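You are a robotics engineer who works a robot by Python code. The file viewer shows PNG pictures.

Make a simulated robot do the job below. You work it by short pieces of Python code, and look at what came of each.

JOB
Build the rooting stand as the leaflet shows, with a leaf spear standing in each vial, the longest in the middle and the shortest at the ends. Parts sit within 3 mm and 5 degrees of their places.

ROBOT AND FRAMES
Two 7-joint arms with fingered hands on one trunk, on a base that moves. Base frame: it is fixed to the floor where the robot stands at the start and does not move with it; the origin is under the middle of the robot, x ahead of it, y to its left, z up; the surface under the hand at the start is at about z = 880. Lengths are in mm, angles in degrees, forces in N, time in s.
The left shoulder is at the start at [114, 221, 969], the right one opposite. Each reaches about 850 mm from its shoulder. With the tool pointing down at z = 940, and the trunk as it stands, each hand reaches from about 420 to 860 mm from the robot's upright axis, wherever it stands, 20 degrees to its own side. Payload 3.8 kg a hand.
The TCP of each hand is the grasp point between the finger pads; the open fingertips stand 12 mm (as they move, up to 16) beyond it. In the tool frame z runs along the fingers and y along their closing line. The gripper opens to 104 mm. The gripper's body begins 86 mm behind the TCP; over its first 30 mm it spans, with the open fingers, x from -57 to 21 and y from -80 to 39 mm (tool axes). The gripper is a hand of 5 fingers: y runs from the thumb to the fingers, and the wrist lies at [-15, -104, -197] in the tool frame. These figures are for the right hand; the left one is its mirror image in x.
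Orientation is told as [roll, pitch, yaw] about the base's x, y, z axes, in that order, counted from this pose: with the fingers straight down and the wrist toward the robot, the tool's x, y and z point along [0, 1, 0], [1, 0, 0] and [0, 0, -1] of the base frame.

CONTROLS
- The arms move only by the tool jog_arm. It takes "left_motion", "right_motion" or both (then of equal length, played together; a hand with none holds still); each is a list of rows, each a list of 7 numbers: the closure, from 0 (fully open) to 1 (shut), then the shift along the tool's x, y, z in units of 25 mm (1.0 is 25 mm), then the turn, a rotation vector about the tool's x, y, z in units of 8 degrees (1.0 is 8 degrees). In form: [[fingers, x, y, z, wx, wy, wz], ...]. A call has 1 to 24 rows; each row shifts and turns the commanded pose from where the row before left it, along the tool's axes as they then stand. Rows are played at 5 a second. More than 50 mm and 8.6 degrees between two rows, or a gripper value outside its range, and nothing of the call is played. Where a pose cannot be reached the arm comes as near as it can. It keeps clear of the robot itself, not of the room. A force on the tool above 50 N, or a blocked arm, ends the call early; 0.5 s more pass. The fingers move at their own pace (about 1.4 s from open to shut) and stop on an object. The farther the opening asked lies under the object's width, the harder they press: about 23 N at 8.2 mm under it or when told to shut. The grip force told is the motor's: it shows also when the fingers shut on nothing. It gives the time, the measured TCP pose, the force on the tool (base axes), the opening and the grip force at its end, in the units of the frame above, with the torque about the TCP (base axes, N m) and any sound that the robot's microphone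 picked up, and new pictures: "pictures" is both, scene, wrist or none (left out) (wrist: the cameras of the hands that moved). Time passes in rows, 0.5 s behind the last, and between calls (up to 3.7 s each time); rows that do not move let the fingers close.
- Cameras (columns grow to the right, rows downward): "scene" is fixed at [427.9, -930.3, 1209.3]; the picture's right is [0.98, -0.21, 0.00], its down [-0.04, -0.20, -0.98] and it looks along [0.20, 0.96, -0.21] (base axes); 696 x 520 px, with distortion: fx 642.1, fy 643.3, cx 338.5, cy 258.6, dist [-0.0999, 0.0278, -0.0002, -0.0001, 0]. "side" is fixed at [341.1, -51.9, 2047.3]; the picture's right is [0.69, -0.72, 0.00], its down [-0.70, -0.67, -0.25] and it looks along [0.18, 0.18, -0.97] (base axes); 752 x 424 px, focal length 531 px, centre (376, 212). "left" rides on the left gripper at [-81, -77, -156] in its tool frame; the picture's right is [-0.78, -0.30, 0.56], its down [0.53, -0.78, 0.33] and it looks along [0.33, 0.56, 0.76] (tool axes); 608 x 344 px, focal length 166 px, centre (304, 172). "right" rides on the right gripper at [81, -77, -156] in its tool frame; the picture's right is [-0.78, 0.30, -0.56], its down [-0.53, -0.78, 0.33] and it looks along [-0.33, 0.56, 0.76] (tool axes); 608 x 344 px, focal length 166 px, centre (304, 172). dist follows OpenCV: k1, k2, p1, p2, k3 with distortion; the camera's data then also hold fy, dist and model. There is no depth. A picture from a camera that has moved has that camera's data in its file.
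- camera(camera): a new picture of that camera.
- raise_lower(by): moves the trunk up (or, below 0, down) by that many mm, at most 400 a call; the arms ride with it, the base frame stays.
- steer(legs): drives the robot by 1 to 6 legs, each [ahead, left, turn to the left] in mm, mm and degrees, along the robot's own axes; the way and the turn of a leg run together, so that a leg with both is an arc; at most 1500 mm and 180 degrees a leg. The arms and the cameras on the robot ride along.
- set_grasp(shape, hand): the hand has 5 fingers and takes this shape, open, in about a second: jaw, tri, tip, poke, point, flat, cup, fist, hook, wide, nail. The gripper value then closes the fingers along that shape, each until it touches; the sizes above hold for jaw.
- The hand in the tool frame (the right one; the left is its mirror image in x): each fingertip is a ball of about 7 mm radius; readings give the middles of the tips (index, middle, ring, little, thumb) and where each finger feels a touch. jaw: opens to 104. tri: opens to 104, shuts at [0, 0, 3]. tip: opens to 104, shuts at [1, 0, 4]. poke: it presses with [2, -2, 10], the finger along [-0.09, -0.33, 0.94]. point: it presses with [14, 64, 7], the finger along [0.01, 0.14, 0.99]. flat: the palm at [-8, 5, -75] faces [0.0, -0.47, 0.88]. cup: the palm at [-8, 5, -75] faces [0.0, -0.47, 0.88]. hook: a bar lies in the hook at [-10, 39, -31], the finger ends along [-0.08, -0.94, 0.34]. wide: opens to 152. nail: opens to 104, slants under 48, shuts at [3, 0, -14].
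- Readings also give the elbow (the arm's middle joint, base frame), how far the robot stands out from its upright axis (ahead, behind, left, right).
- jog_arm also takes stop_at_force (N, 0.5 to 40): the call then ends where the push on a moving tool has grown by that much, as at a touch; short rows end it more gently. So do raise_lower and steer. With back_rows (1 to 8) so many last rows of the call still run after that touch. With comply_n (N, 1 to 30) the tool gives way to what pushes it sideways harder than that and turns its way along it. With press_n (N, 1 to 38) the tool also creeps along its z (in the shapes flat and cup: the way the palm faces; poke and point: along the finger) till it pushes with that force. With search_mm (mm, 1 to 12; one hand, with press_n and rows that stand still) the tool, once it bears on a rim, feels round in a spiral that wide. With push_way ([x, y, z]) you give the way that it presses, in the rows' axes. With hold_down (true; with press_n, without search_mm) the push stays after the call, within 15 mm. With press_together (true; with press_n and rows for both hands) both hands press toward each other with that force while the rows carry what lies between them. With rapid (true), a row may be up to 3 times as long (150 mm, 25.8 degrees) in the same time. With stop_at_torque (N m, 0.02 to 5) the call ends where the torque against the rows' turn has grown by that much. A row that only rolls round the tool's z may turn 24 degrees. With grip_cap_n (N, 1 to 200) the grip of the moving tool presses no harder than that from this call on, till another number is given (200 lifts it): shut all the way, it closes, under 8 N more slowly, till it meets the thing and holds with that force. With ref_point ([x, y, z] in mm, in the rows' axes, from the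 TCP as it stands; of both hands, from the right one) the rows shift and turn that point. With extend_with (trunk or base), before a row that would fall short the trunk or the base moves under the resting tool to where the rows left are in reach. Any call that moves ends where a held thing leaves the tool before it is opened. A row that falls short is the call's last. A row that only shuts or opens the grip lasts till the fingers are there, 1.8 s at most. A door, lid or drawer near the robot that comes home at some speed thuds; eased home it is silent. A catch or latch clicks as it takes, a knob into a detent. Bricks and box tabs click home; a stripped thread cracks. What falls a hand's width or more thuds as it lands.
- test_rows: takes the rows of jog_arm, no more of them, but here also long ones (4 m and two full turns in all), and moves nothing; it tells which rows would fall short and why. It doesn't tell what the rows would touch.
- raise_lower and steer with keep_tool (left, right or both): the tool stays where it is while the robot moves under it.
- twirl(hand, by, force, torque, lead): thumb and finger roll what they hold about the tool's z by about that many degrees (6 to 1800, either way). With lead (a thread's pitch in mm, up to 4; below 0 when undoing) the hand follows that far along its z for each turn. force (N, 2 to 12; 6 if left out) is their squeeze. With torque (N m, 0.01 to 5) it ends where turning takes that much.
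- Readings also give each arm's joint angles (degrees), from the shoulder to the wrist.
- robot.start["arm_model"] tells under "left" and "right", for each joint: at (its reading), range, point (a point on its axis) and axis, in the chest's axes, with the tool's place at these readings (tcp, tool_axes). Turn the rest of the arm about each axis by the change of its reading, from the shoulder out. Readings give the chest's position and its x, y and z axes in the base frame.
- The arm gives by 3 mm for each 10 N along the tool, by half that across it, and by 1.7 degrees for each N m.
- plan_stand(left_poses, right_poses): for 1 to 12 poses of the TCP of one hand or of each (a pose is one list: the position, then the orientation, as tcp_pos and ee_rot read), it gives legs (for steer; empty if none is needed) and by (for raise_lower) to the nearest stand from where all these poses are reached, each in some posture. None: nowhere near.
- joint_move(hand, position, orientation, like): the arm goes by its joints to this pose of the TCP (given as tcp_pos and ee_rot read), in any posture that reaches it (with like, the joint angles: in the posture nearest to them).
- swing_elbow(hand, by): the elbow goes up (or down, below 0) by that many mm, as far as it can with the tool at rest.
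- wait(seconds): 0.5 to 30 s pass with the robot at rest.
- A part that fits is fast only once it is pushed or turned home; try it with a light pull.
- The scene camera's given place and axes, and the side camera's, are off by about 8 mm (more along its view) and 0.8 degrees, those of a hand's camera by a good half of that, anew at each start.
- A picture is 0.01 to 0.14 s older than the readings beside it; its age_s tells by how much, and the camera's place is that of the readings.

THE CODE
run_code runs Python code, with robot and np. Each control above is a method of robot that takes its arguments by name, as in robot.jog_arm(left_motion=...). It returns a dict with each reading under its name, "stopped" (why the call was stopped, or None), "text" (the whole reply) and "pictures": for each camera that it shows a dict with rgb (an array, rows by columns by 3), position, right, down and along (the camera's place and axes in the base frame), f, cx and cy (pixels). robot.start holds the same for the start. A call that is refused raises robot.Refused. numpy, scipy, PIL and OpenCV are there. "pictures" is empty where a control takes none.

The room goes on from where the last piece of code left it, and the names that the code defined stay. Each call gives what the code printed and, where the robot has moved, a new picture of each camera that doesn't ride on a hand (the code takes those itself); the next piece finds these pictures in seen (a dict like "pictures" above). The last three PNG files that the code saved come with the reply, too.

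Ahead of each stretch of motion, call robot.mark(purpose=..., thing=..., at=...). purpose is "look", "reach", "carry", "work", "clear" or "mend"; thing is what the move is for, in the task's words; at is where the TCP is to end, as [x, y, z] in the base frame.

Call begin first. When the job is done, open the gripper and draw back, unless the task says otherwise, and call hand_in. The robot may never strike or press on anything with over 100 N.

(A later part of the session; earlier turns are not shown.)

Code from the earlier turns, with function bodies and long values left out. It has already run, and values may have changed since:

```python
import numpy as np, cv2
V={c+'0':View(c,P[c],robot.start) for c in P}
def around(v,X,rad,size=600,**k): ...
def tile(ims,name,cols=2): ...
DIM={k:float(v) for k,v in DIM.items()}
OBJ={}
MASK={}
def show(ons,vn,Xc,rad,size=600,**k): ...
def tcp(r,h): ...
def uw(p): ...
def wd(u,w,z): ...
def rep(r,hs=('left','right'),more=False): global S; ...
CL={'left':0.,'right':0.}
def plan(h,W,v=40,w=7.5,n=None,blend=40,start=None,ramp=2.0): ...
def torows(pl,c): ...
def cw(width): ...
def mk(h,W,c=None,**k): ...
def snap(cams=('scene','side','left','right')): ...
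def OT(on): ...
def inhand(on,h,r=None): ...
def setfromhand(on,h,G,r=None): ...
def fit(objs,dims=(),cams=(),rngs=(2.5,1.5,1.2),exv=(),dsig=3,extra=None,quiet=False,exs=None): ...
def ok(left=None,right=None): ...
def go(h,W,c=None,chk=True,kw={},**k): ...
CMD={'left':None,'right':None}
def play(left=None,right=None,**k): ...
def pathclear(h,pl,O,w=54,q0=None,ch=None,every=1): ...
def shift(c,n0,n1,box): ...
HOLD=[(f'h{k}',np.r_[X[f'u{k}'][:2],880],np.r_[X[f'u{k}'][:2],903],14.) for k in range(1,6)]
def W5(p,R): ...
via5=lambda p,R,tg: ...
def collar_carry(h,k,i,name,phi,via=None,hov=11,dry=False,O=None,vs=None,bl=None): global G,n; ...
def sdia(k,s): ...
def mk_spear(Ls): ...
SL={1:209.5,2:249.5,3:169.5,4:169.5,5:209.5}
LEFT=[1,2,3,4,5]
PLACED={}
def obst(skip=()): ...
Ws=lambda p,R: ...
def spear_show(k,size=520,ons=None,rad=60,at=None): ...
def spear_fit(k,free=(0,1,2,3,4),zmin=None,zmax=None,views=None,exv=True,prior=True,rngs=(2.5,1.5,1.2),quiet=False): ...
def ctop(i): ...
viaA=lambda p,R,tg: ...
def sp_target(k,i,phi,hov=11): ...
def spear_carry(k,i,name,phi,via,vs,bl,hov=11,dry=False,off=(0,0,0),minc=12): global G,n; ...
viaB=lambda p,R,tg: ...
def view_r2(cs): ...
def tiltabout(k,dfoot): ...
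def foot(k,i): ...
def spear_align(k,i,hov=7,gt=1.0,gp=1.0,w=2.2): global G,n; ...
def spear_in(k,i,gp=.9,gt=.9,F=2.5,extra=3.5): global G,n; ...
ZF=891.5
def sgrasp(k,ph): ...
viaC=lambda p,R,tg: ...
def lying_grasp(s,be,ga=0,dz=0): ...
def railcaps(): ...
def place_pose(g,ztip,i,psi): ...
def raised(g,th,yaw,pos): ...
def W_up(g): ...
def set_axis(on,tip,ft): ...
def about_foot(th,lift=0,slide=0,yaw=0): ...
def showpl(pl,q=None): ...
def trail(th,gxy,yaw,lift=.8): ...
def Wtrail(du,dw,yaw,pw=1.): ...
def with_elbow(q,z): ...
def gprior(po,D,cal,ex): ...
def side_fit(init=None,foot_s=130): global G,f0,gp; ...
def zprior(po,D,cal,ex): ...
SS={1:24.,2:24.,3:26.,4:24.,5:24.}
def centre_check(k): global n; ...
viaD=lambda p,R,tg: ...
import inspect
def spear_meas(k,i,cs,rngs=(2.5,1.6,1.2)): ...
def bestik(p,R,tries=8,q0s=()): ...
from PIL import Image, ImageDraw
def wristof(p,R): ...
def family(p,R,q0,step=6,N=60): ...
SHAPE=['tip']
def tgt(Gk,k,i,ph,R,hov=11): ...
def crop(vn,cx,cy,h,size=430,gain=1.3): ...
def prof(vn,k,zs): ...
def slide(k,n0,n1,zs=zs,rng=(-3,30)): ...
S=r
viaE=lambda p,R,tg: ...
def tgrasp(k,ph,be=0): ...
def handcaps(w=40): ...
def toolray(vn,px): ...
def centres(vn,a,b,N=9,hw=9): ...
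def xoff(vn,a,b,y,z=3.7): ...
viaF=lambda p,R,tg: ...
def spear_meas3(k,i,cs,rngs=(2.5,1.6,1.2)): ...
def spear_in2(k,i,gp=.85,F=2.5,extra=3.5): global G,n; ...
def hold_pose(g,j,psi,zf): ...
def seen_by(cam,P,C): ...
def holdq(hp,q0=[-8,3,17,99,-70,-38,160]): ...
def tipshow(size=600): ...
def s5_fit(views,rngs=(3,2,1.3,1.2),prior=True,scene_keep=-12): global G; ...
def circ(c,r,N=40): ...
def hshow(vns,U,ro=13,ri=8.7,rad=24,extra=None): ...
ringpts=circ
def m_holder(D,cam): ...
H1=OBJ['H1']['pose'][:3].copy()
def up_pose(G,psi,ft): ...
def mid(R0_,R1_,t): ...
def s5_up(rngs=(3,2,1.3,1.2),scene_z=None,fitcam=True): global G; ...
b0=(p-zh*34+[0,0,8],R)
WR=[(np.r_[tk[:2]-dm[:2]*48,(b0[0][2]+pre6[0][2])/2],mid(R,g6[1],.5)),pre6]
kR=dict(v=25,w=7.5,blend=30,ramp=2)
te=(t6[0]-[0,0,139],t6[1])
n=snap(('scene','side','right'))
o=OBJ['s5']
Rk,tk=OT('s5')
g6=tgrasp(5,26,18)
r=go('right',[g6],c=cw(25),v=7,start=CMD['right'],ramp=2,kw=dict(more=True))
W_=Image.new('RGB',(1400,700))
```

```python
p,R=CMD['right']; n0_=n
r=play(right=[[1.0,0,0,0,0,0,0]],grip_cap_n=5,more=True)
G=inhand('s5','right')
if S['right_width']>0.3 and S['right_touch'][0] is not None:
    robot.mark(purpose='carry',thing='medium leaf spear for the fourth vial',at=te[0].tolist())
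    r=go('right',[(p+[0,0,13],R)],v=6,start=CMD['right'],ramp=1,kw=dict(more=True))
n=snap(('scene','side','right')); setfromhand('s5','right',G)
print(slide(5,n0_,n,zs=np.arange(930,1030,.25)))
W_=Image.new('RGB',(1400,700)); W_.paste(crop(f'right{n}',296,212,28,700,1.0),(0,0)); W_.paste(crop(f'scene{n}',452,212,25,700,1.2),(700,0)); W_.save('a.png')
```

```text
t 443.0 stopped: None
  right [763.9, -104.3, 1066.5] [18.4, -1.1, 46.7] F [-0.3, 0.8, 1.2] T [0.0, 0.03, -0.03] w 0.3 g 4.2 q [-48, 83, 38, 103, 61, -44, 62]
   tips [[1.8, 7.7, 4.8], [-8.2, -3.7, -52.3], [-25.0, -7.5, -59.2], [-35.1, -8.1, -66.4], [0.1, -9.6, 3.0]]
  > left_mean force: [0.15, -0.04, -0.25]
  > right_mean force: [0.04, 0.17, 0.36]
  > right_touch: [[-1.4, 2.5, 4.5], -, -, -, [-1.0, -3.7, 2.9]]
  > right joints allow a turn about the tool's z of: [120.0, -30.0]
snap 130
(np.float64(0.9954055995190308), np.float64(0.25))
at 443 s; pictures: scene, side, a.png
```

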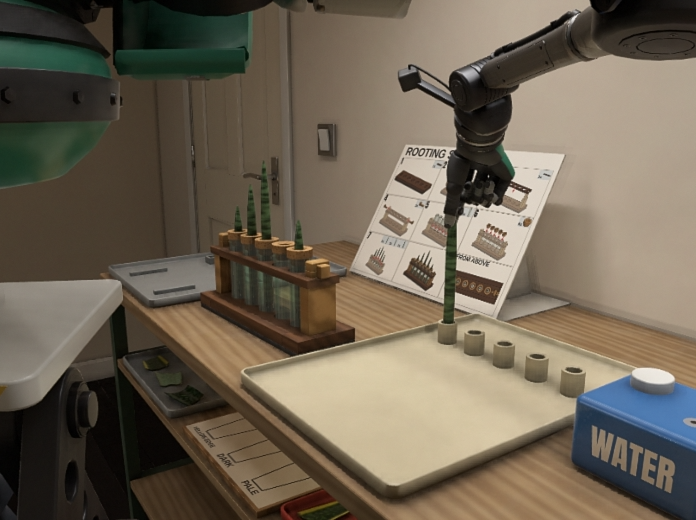

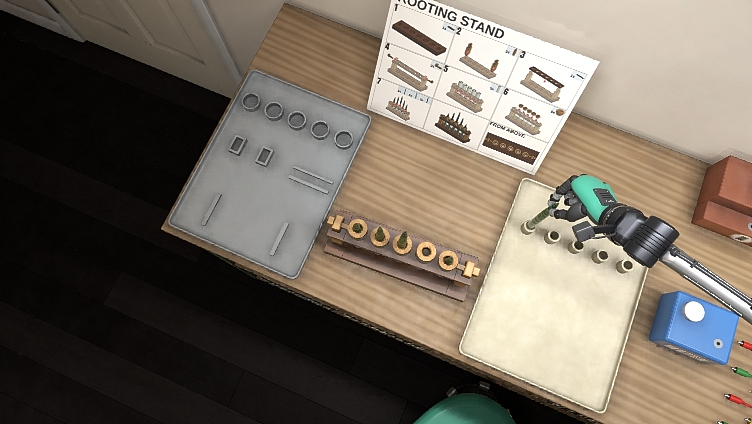

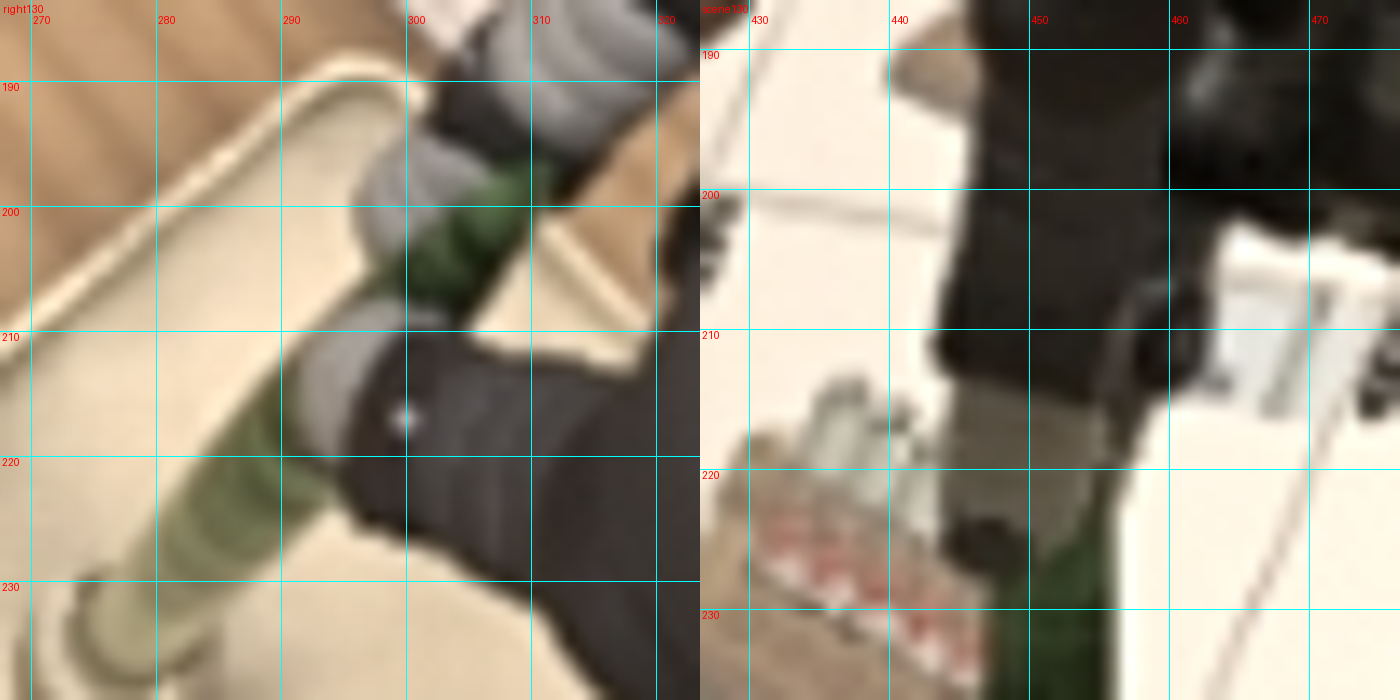

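```python
robot.mark(purpose='carry',thing='medium leaf spear for the fourth vial',at=te[0].tolist())
rows=mk('right',[(p+[0,0,13],R)],v=6,start=CMD['right'],ramp=1)+[[1.0,0,0,0,0,0,0]]*0
r=play(right=rows,more=True); n=snap(('scene','side','right')); n1_=n; print(slide(5,n0_,n,zs=np.arange(930,1030,.25)))
r=rep(robot.wait(seconds=1.0),('right',),more=True)
n=snap(('scene','side','right')); setfromhand('s5','right',G); print(slide(5,n0_,n,zs=np.arange(930,1030,.25)))
W_=Image.new('RGB',(1500,1000))
for j,m in enumerate((130,n1_,n)):
    W_.paste(crop(f'right{m}',300,207,18,500,1.1),(500*j,0)); W_.paste(crop(f'scene{m}',452,224 if j==0 else 214,18,500,1.2),(500*j,500))
W_.save('a.png')
```

```text
t 444.2 stopped: None
  right [765.0, -105.0, 1080.5] [18.4, -1.1, 46.7] F [0.0, 0.9, -0.6] T [0.0, -0.01, -0.02] w 2.2 g 5.0 q [-46, 82, 40, 103, 62, -47, 61]
   tips [[0.6, 8.7, 4.2], [-9.0, -3.2, -55.5], [-24.9, -4.8, -64.1], [-36.9, -6.2, -68.8], [0.1, -9.6, 3.0]]
  > right_touch: [[-0.8, 2.3, 4.3], -, -, -, [-1.2, -3.8, 2.8]]
  > right joints allow a turn about the tool's z of: [130.0, -70.0]
snap 131
(np.float64(0.9913086776628914), np.float64(13.75))
t 445.2 stopped: None
  right [765.1, -105.0, 1080.4] [18.4, -1.1, 46.7] F [-0.3, 0.9, -0.5] T [-0.01, 0.0, 0.01] w 2.0 g 4.6 q [-46, 82, 40, 103, 62, -47, 61]
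   tips [[0.6, 8.7, 4.2], [-9.0, -3.2, -55.5], [-24.9, -4.8, -64.1], [-36.9, -6.2, -68.8], [0.1, -9.6, 3.0]]
  > left_mean force: [-0.26, 0.02, -0.09]
  > right_mean force: [-0.3, 0.13, -0.12]
  > right_touch: [[-1.4, 2.7, 3.7], -, -, -, [-0.9, -3.9, 3.4]]
snap 132
(np.float64(0.9913472543554855), np.float64(13.75))
at 445 s; pictures: scene, side, a.png
```

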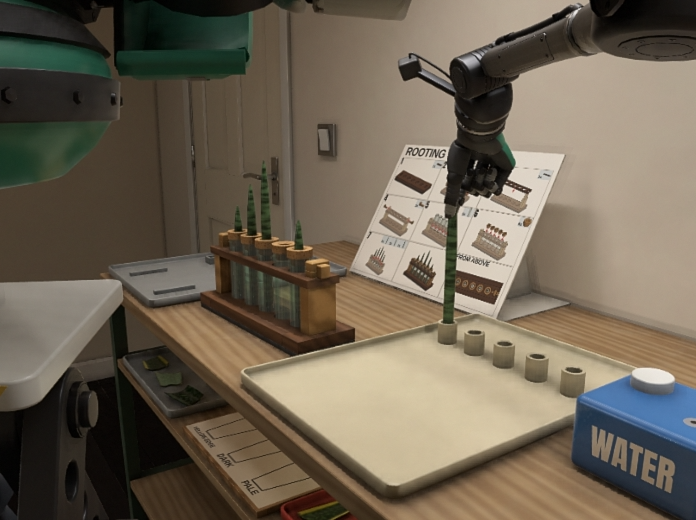

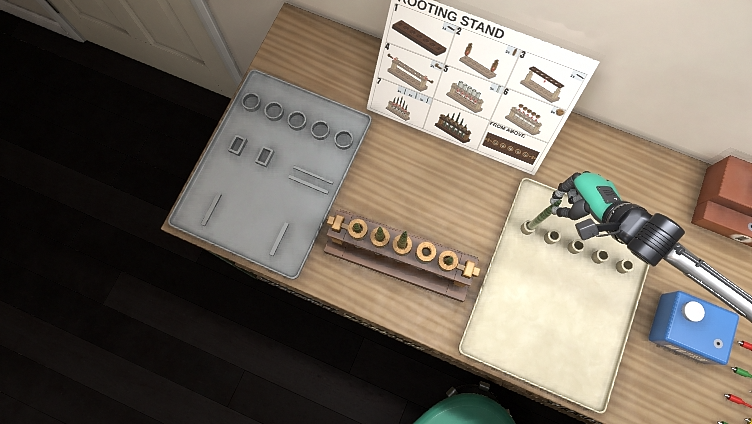

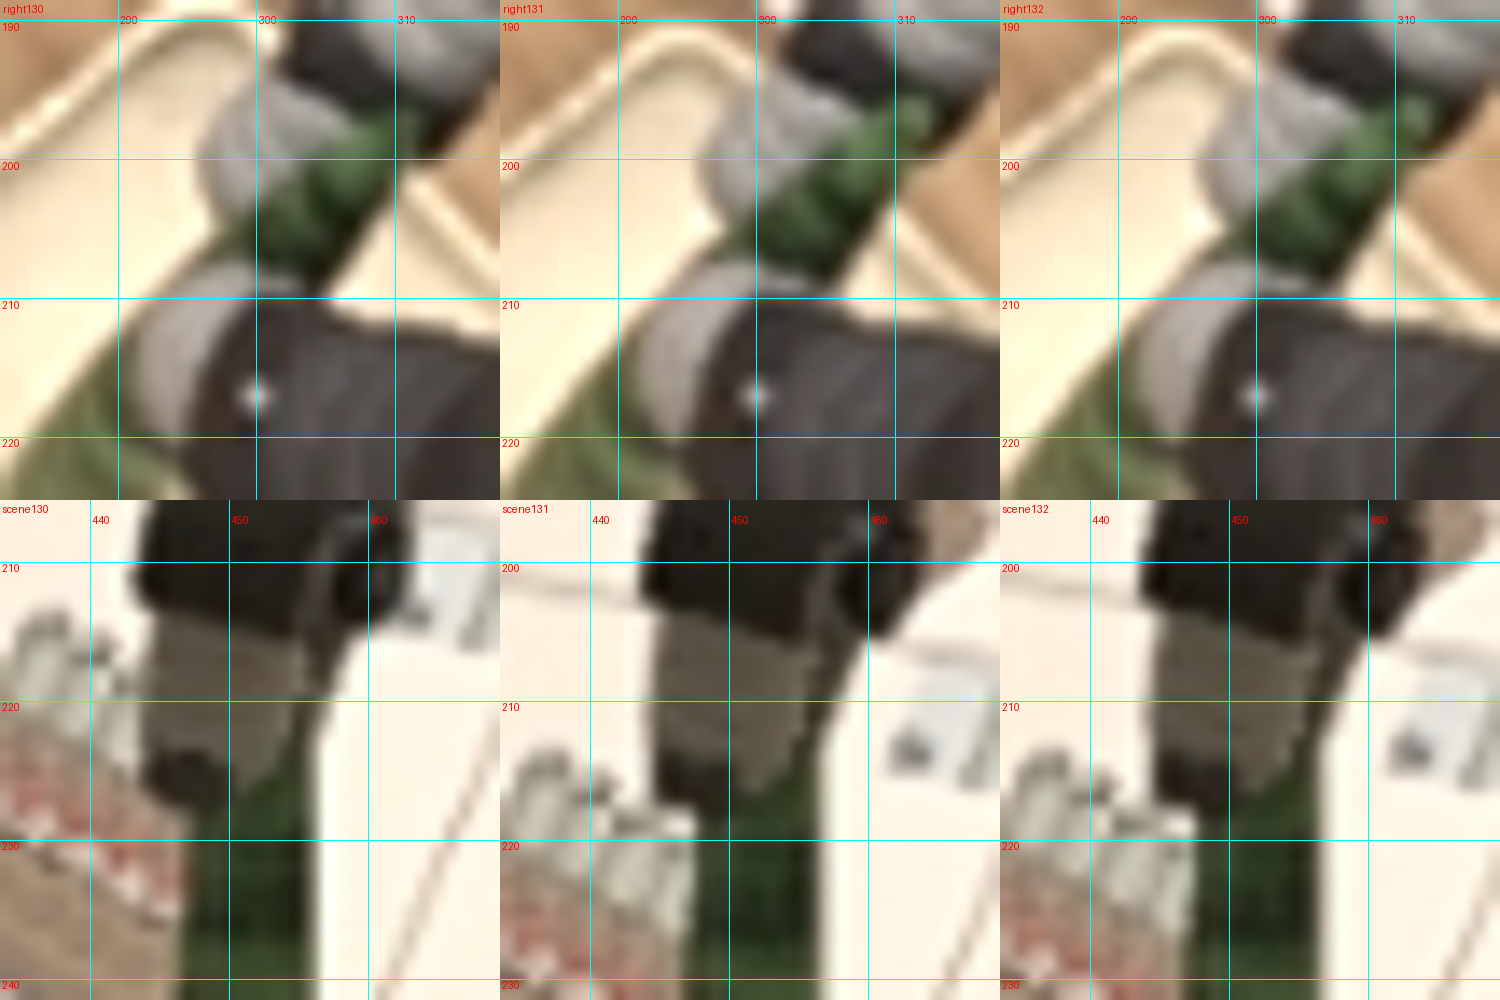

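```python
Rk,tk=OT('s5'); p,R=tcp(S,'right'); gp_=p+R@[-1.6,-.6,3.6]; SS[5]=float((tk-gp_)@Rk[:,2]); print(SS[5])
set_axis('s5',gp_+Rk[:,2]*SS[5],np.r_[H1[:2]+[1,0],gp_[2]-(SL[5]-SS[5])])
LEFT.append(5); HOLD_=HOLD; HOLD=[h_ for h_ in HOLD if h_[0]!='h1']
viaG=lambda p,R,tg:[(p+[0,0,30],R),(p+wd(-22,45,78),R),(np.r_[tg[0][:2]+wd(80,-22,0)[:2],tg[0][2]+15],tg[1])]
okk=spear_carry(5,4,'medium leaf spear for the fourth vial',28,viaG,[14,22,25,19,8],[14,40,42,7]); HOLD=HOLD_
print(okk,S['stopped'])
if okk: spear_show(5,at=tcp(S,'right')[0]-[0,0,90],rad=125,size=600,ons=['s5','c4'])
```

```text
33.671438093088106
target [ 542.     13.6  1210.26] [17.43 -1.41 49.02]
t 449.6 stopped: None
  right [543.2, 14.6, 1214.6] [17.9, -1.8, 48.8] F [0.1, 0.2, -0.7] T [-0.03, 0.0, -0.02] w 1.4 g 4.9 q [-46, 125, 47, 105, 72, -57, 95]
   tips [[0.6, 8.7, 4.2], [-9.0, -3.2, -55.5], [-24.9, -4.8, -64.1], [-36.9, -6.2, -68.8], [0.9, -9.9, 2.8]]
  > right_touch: [[0.1, 3.4, 3.7], -, -, -, [-0.9, -3.3, 2.9]]
  > right joints allow a turn about the tool's z of: [80.0, -130.0]
snap 133
True None
at 450 s; pictures: scene, side, a.png
```

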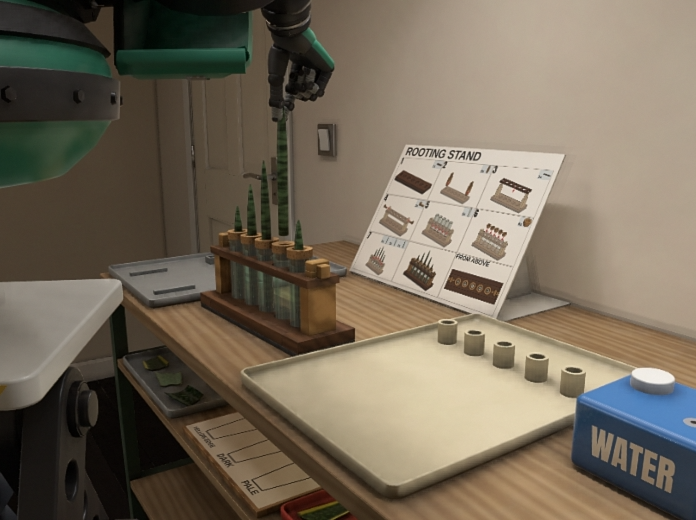

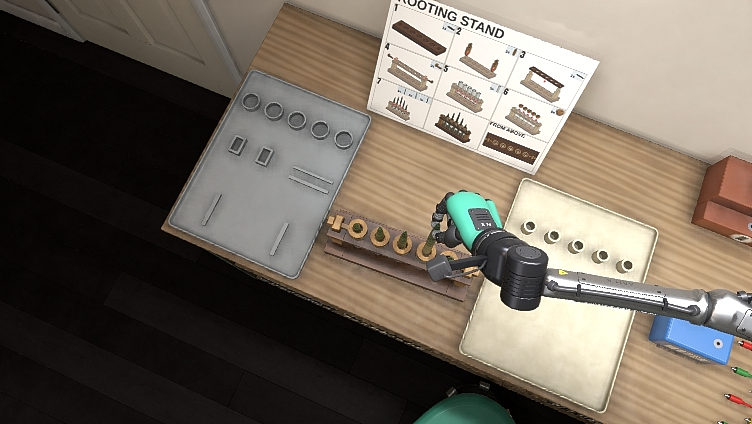

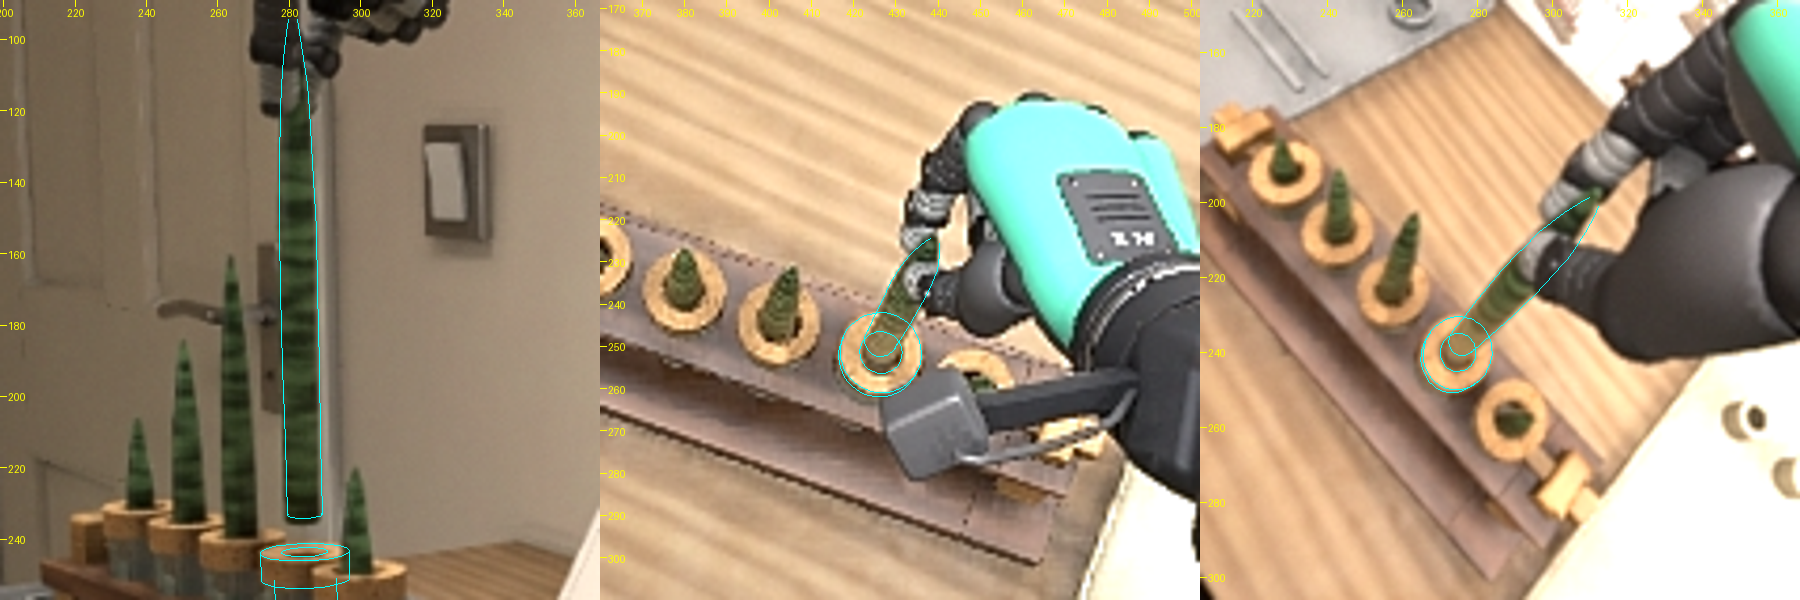

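```python
OBJ['s5']['pose'][2]-=2; tiltabout(5,np.array([-1,-1,0]))
d=spear_meas3(5,4,[1,2,5],rngs=(3,2,1.4,1.2))
```

```text
right133 [ 1.32 -0.26  0.25 -0.11 -0.04 -0.06]
top_/right133:24,0.17 b_/right133:24,0.33 c1_/right133:23,0.20 c2_/right133:23,0.22 c5_/right133:24,0.43
s5 [ 543.03   14.23 1242.21   -0.29    0.57    2.08] sd [0.43 0.66 0.44 0.28 0.18]
s5/scene133:57,0.17 s5/right133:49,0.19
tip [ 543.03   14.23 1242.21] foot [ 541.     13.1  1032.72] axis [0.56 0.31] tips rel [[5.2, 8.2, -31.1], [15.3, -20.8, 22.4], [-7.5, -5.5, -30.4]]
foot vs collar [-0.5  0.1 13.2] axis [0.6 0.3]
axis in tool [17.67  2.4 ]
at 450 s; pictures: a.png
```

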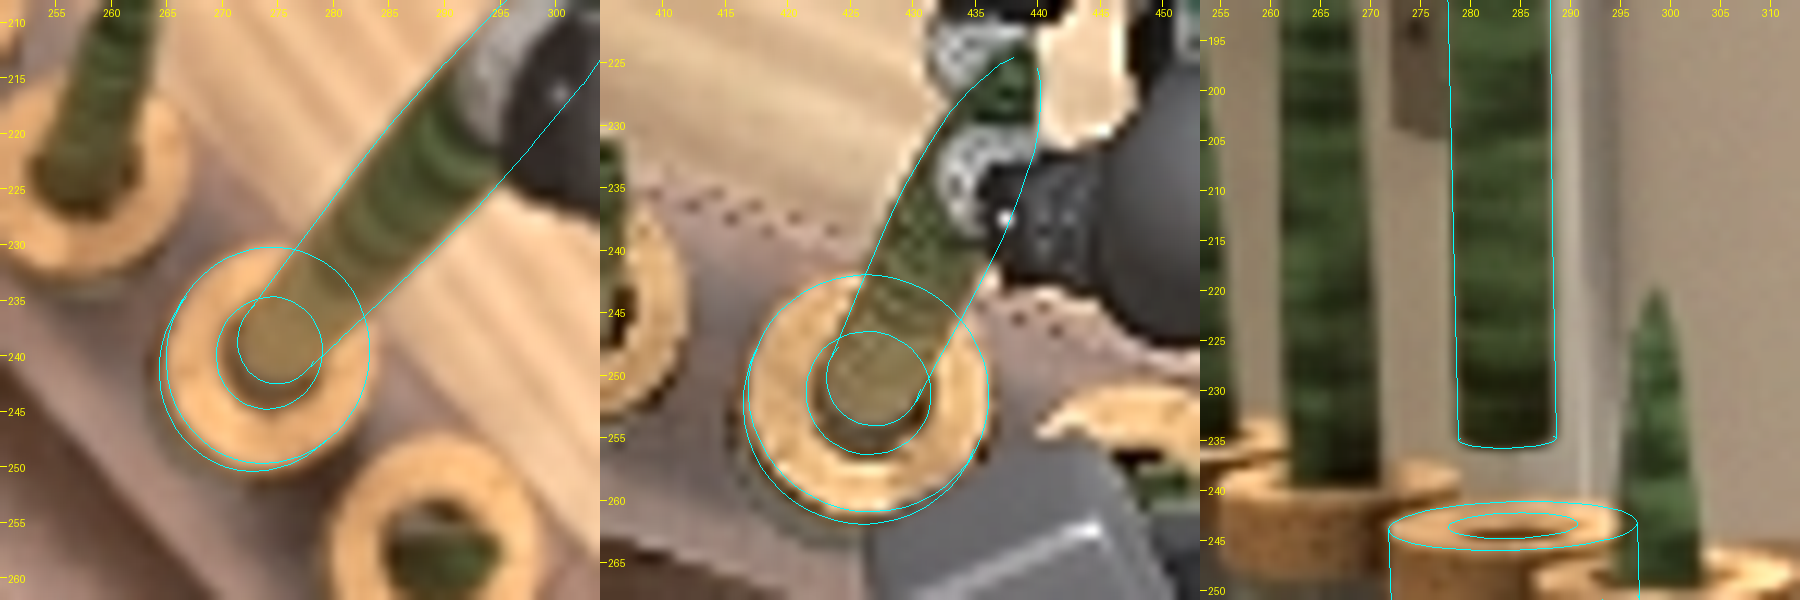

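```python
exec(inspect.getsource(spear_in2).replace('v=[2,4,14,14,4]','v=[3.5,4,14,14,4]'))
spear_in2(5,4)
```

```text
shift [ 0.38 -0.06 -9.23] end [ 541.89   13.56 1073.4 ]
t 456.6 stopped: stopped in row 19 (right hand): the force on the tool changed by as much as was asked; the commanded pose now lies on the row's line, as far along as the tool got
  right [541.9, 12.1, 1074.4] [17.4, -1.8, 48.7] F [0.8, -0.6, -0.2] T [-0.02, -0.07, 0.01] w 2.6 g 4.8 q [-57, 132, 36, 105, 54, -45, 116]
   tips [[0.6, 8.7, 4.2], [-9.0, -3.2, -55.5], [-24.9, -4.8, -64.1], [-36.9, -6.2, -68.8], [0.4, -10.6, 3.7]]
  > right_touch: [[-0.9, 3.1, 3.9], -, -, -, [-0.4, -4.0, 3.6]]
  > right joints allow a turn about the tool's z of: [60.0, -120.0]
  > stopped in row 19 (right hand): the force on the tool changed by as much as was asked; the commanded pose now lies on the row's line, as far along as the tool got
snap 134
foot z by hand [540.88   9.56 892.52]
at 457 s; pictures: scene, side, a.png
```

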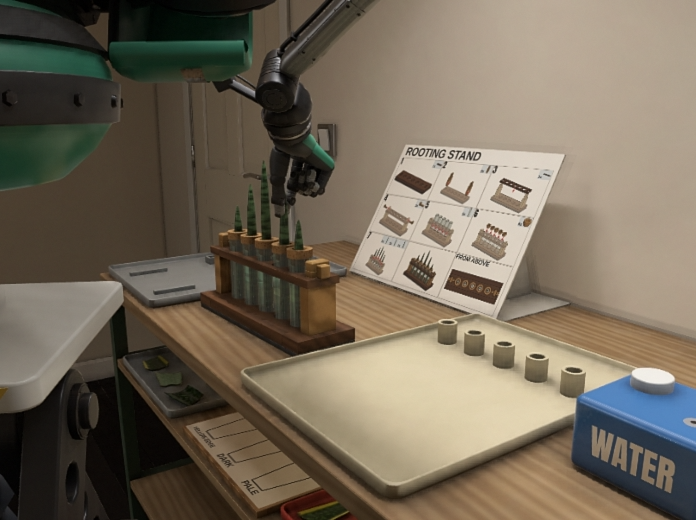

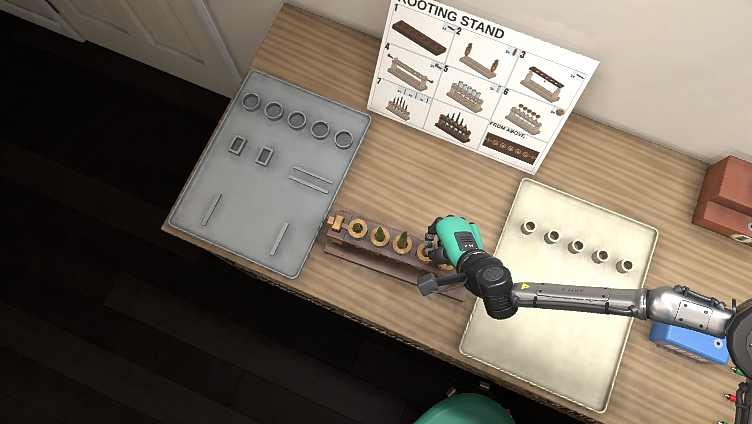

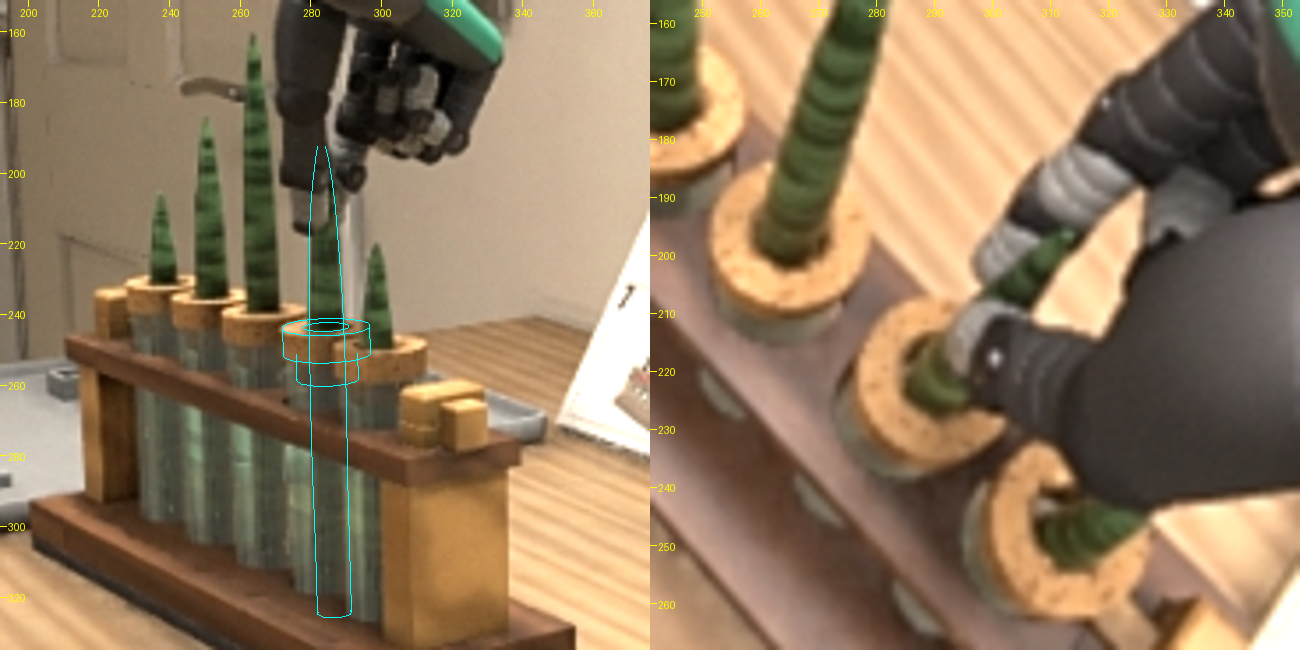

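```python
PLACED[4]=5; OS=obst()+railcaps()+HOLD; p,R=tcp(S,'right'); xh=R[:,0]*[1,1,0]; xh/=np.linalg.norm(xh)
end=(wd(545,-370,1185),R); W=[(p-xh*14+[0,0,52],R),end]; kw=dict(v=[22,42],blend=22,ramp=1.5)
pl=plan('right',W,**kw); q=pathclear('right',pl,OS,w=28)
rows=[[cw(28),0,0,0,0,0,0]]+torows(pl,lambda u:cw(28) if u<1.25 else cw(70)); ok(right=rows)
robot.mark(purpose='clear',thing='finished rooting stand',at=end[0].tolist())
r=play(right=rows); n=snap(('scene','side','right'))
tile([around(V[f'scene{n}'],ctop(3)-[0,0,5],150,700,gain=1.5),around(V[f'side{n}'],ctop(3),185,700,gain=1.1)],'a.png')
```

```text
([542, 12, 1074], np.float64(0.0), 9, 4.9, 'tip', 'p4')
([543, 11, 1081], np.float64(0.0), 11, 6.9, 'tip', 'p4')
([547, 8, 1100], np.float64(0.0), 14, 7.3, 'tip', 'p4')
([552, 2, 1118], np.float64(0.0), 18, 14.3, 'tip', 'p4')
([563, -16, 1134], np.float64(0.0), 23, 31.6, 'tip', 'p4')
([581, -47, 1145], np.float64(0.0), 27, 62.2, 'tip', 'p4')
([599, -78, 1157], np.float64(0.0), 22, 97.3, 'tip', 'p4')
([617, -109, 1169], np.float64(0.0), 18, 126.0, 'tip', 'p5')
([635, -140, 1181], np.float64(0.0), 14, 157.9, 'tip', 'p5')
([641, -150, 1185], np.float64(0.0), 13, 169.0, 'tip', 'p5')
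t 460.0 stopped: None
  right [640.8, -150.8, 1183.5] [17.5, -2.1, 48.9] F [0.3, 0.6, 1.1] T [-0.01, 0.0, 0.03] w 70.1 g 0.1 q [-21, 68, 38, 131, 56, -81, 66]
  > right joints allow a turn about the tool's z of: [150.0, -220.0]
snap 135
at 460 s; pictures: scene, side, a.png
```

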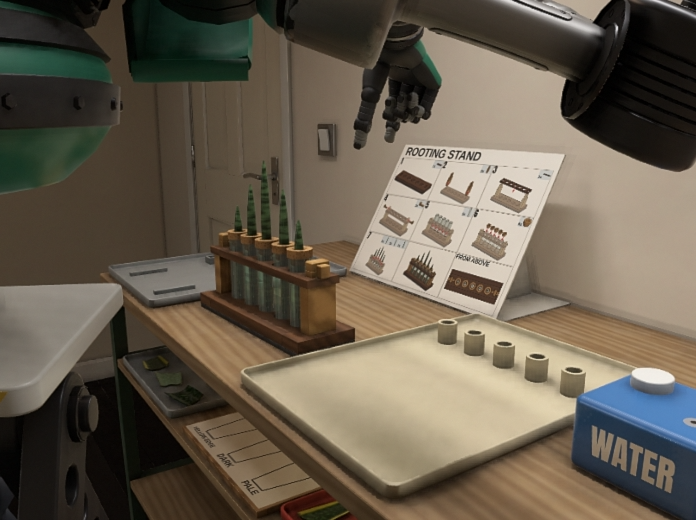

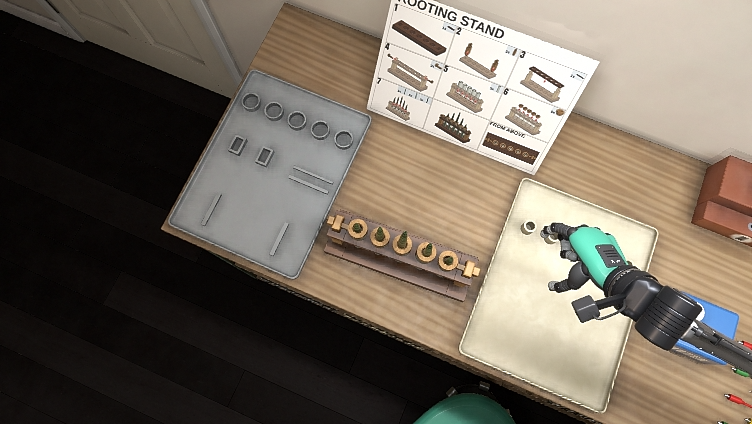

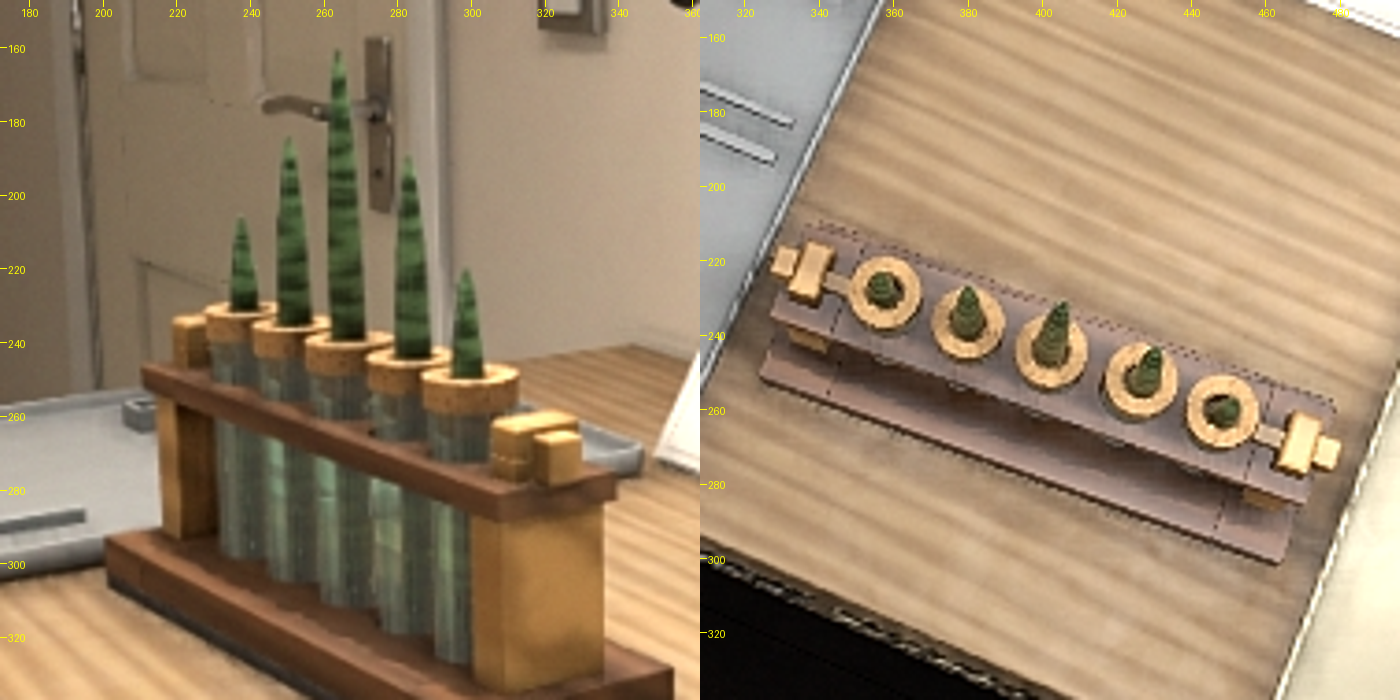

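```python
for i,k in sorted(PLACED.items()):
    o=OBJ[f's{k}']; o['pose']=np.r_[ctop(i)[:2],ZF+SL[k],0,0,0]; o['views']=[f'scene{n}',f'side{n}']; o['free']=[0,1,2]
    o['keep']=(lambda L:lambda P,vn:(P[:,2]<-4)&(P[:,2]>-(L-133)))(SL[k])
    for vn in o['views']: MASK[(f's{k}',vn)]=[]
    fit([f's{k}'],rngs=(2,1.3,1.2),quiet=True); print('vial',i,'tip',OT(f's{k}')[1].round(1),'off collar centre',(OT(f's{k}')[1]-ctop(i))[:2].round(1))
L_=[]
for i in range(1,6):
    OBJ[f'z{i}']=dict(OBJ[f'c{i}'],pose=OBJ[f'c{i}']['pose'].copy(),views=[f'scene{n}',f'side{n}'],free=[0,1,2],keep=lambda P,vn:(np.hypot(P[:,0],P[:,1])>15)&(P[:,2]>-DIM['ch']-.5))
    fit([f'z{i}'],rngs=(1.5,1.2),quiet=True); print('collar',i,OBJ[f'z{i}']['pose'][:3].round(1),'moved',(OBJ[f'z{i}']['pose'][:3]-OBJ[f'c{i}']['pose'][:3]).round(1))
for nm,c,box in (('right pin','scene',(300,254,342,285)),('base','scene',(290,320,358,356)),('left pin','side',(324,210,346,236)),('right pin','side',(460,255,484,282))):
    print(nm,c,shift(c,102,n,box))
Image.fromarray(V[f'side{n}'].rgb).crop((360,0,605,180)).resize((1470,1080),Image.BICUBIC).save('a.png')
Image.fromarray(V[f'scene{n}'].rgb).crop((345,138,570,322)).resize((1350,1104),Image.BICUBIC).save('b.png')
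```

```text
vial 1 tip [ 479.8  145.  1061.5] off collar centre [-0.5  3.4]
vial 2 tip [ 499.3   98.6 1104.6] off collar centre [-0.6  0.9]
vial 3 tip [ 518.5   56.5 1142.7] off collar centre [-1.   0.2]
vial 4 tip [ 541.2   11.2 1103.7] off collar centre [-0.3 -1.8]
vial 5 tip [ 557.9  -26.2 1061.6] off collar centre [-1.9  3.1]
collar 1 [ 480.6  141.9 1019.6] moved [0.3 0.3 0.1]
collar 2 [ 499.6   98.7 1019.2] moved [-0.3  1.  -0.1]
collar 3 [ 519.5   56.9 1019.2] moved [ 0.   0.7 -0.2]
collar 4 [ 541.3   12.2 1019.3] moved [-0.1 -0.8 -0.2]
collar 5 [ 558.6  -29.1 1019.3] moved [-1.2  0.2 -0.1]
right pin scene (array([-0.  , -0.01], dtype=float32), 1.0)
base scene (array([0.02, 0.02], dtype=float32), 0.99)
left pin side (array([-0.02, -0.01], dtype=float32), 1.0)
right pin side (array([-0.04,  0.02], dtype=float32), 1.0)
at 460 s; pictures: a.png, b.png
```

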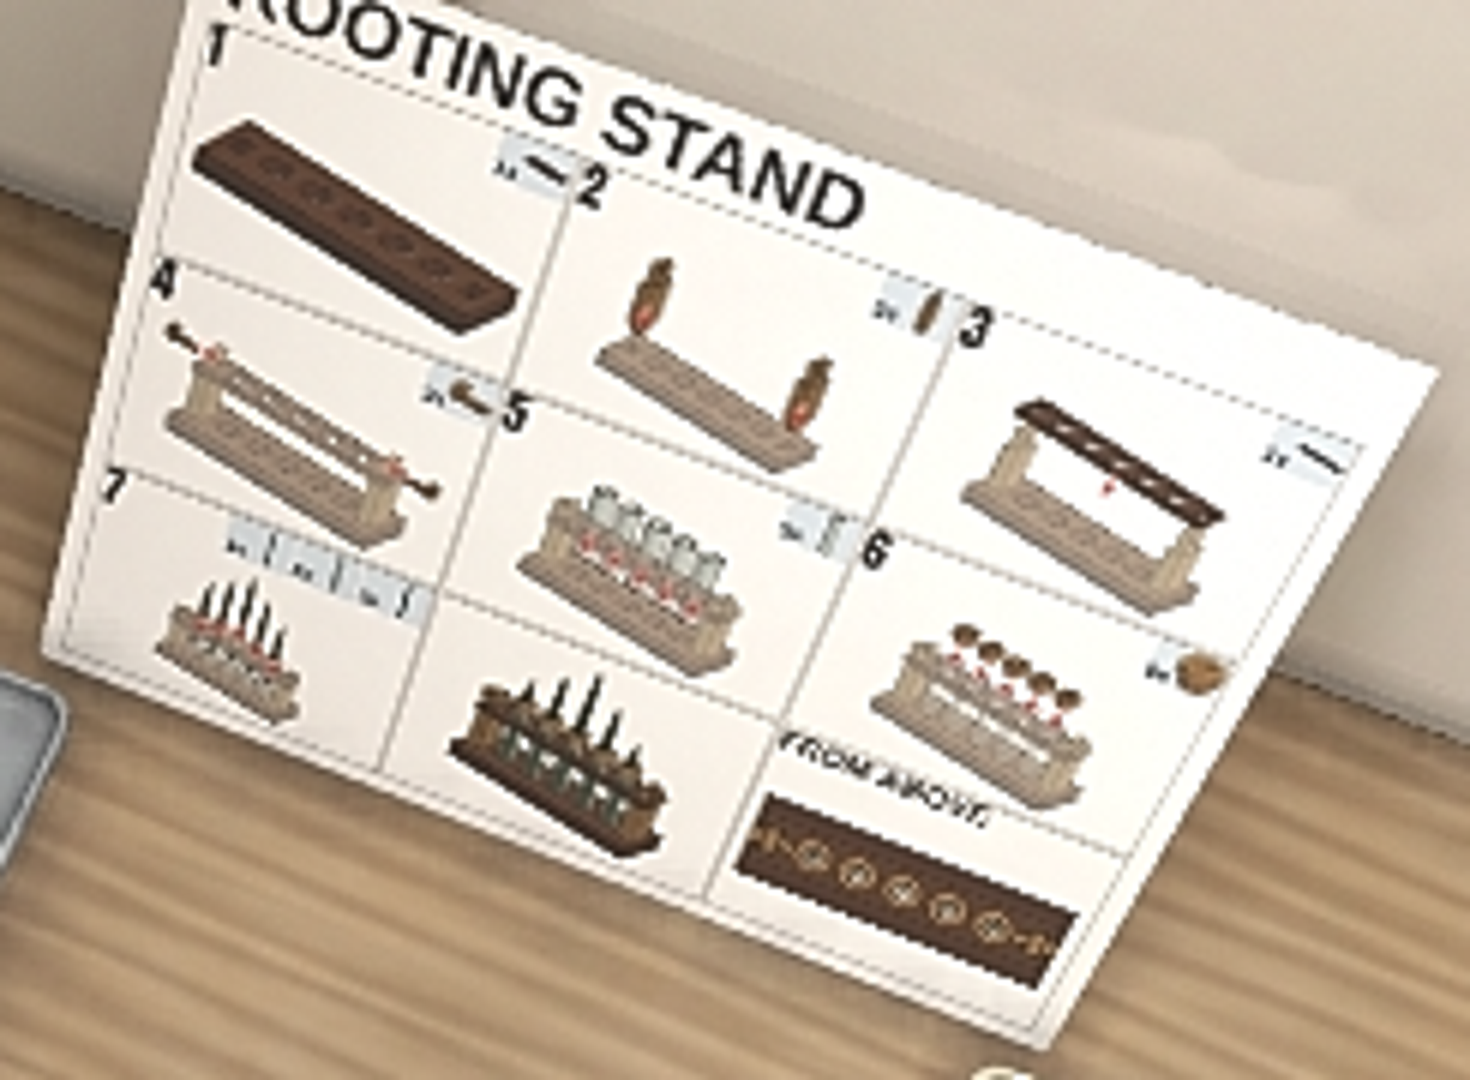

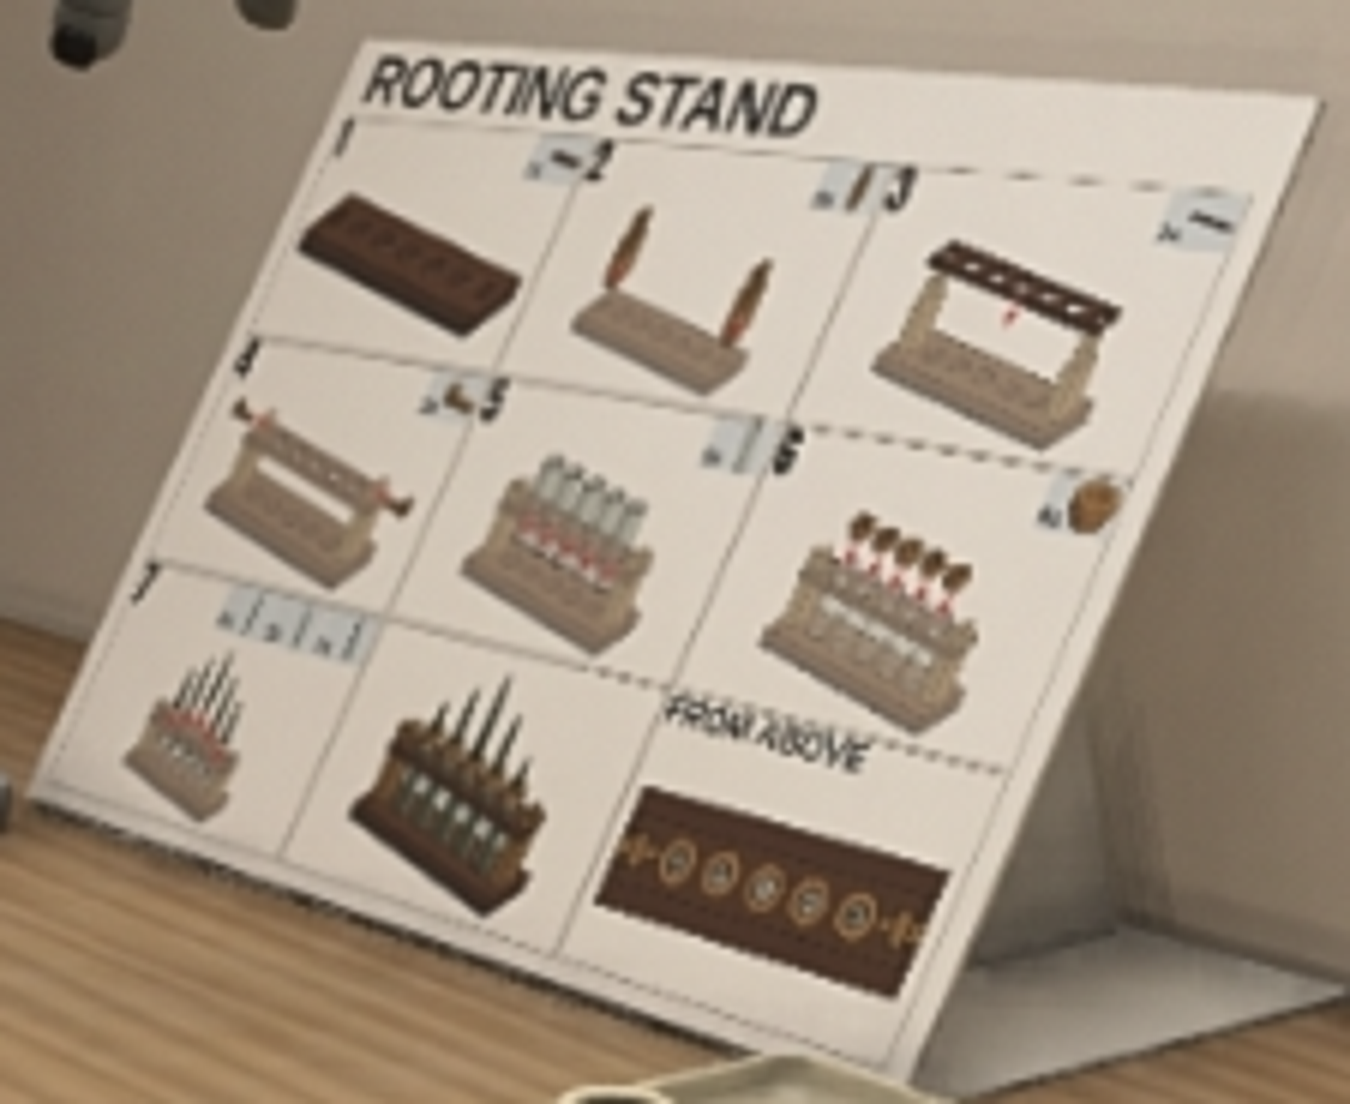

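```python
ims=[]
for vn,rad in ((f'scene{n}',14),(f'side{n}',22)):
    for i,k in sorted(PLACED.items()):
        c_=OBJ[f'z{i}']['pose'][:3]; T_=np.r_[c_[:2],ZF+SL[k]+2.5]
        ims.append(around(V[vn],T_ if 'scene' in vn else (T_+c_)/2,rad,360,gain=1.4 if 'scene' in vn else 1.1,curves=[(np.array([c_,T_]),'red'),(ringpts(T_,3),'cyan')]))
tile(ims,'a.png',cols=5)
```

```text
at 460 s; pictures: a.png
```

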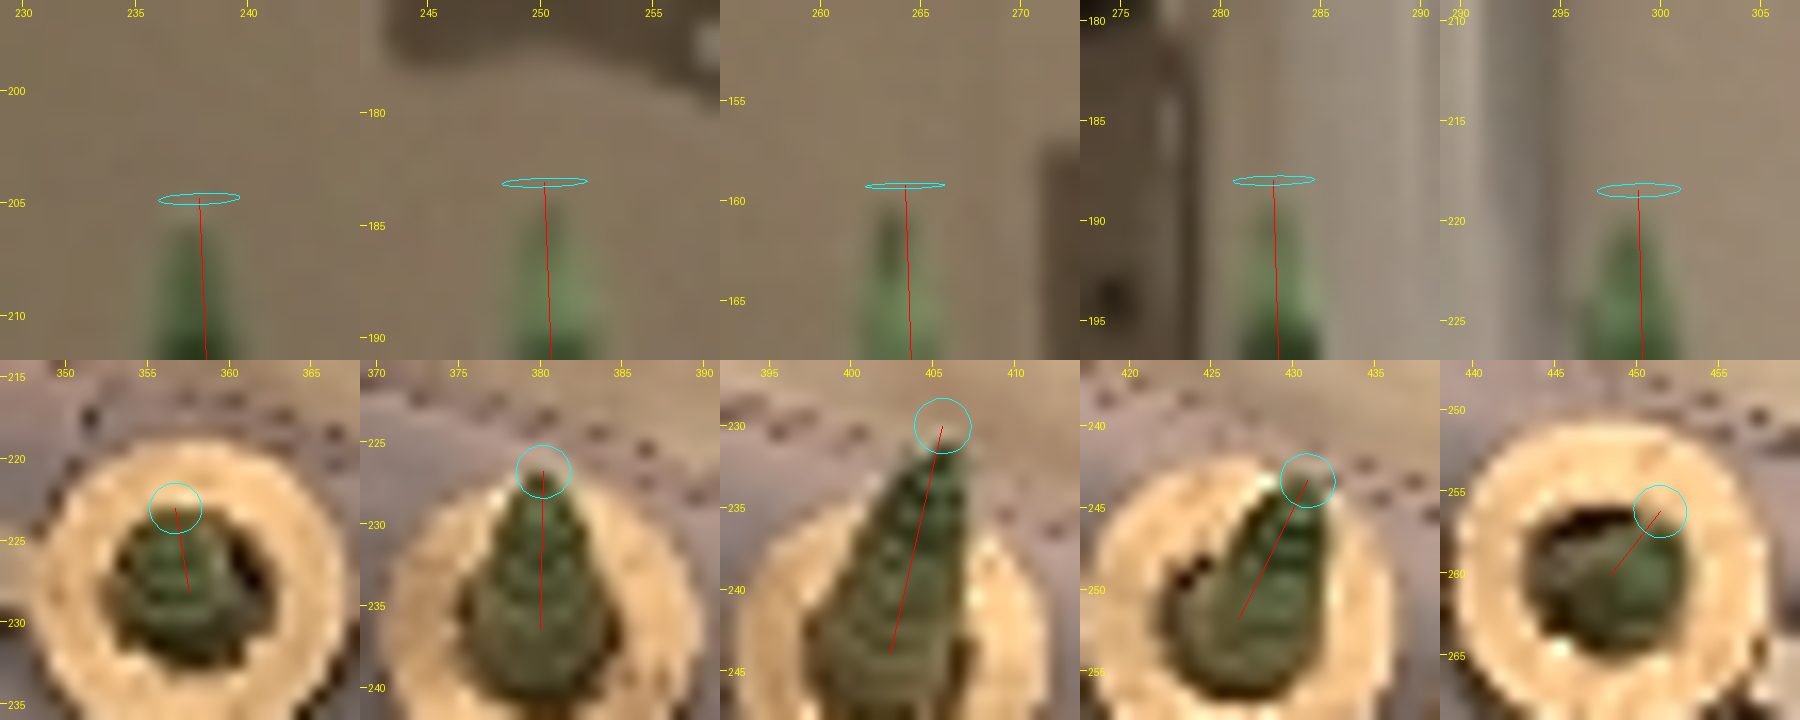

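Request:
hand_in()

```text
Handed in.
```

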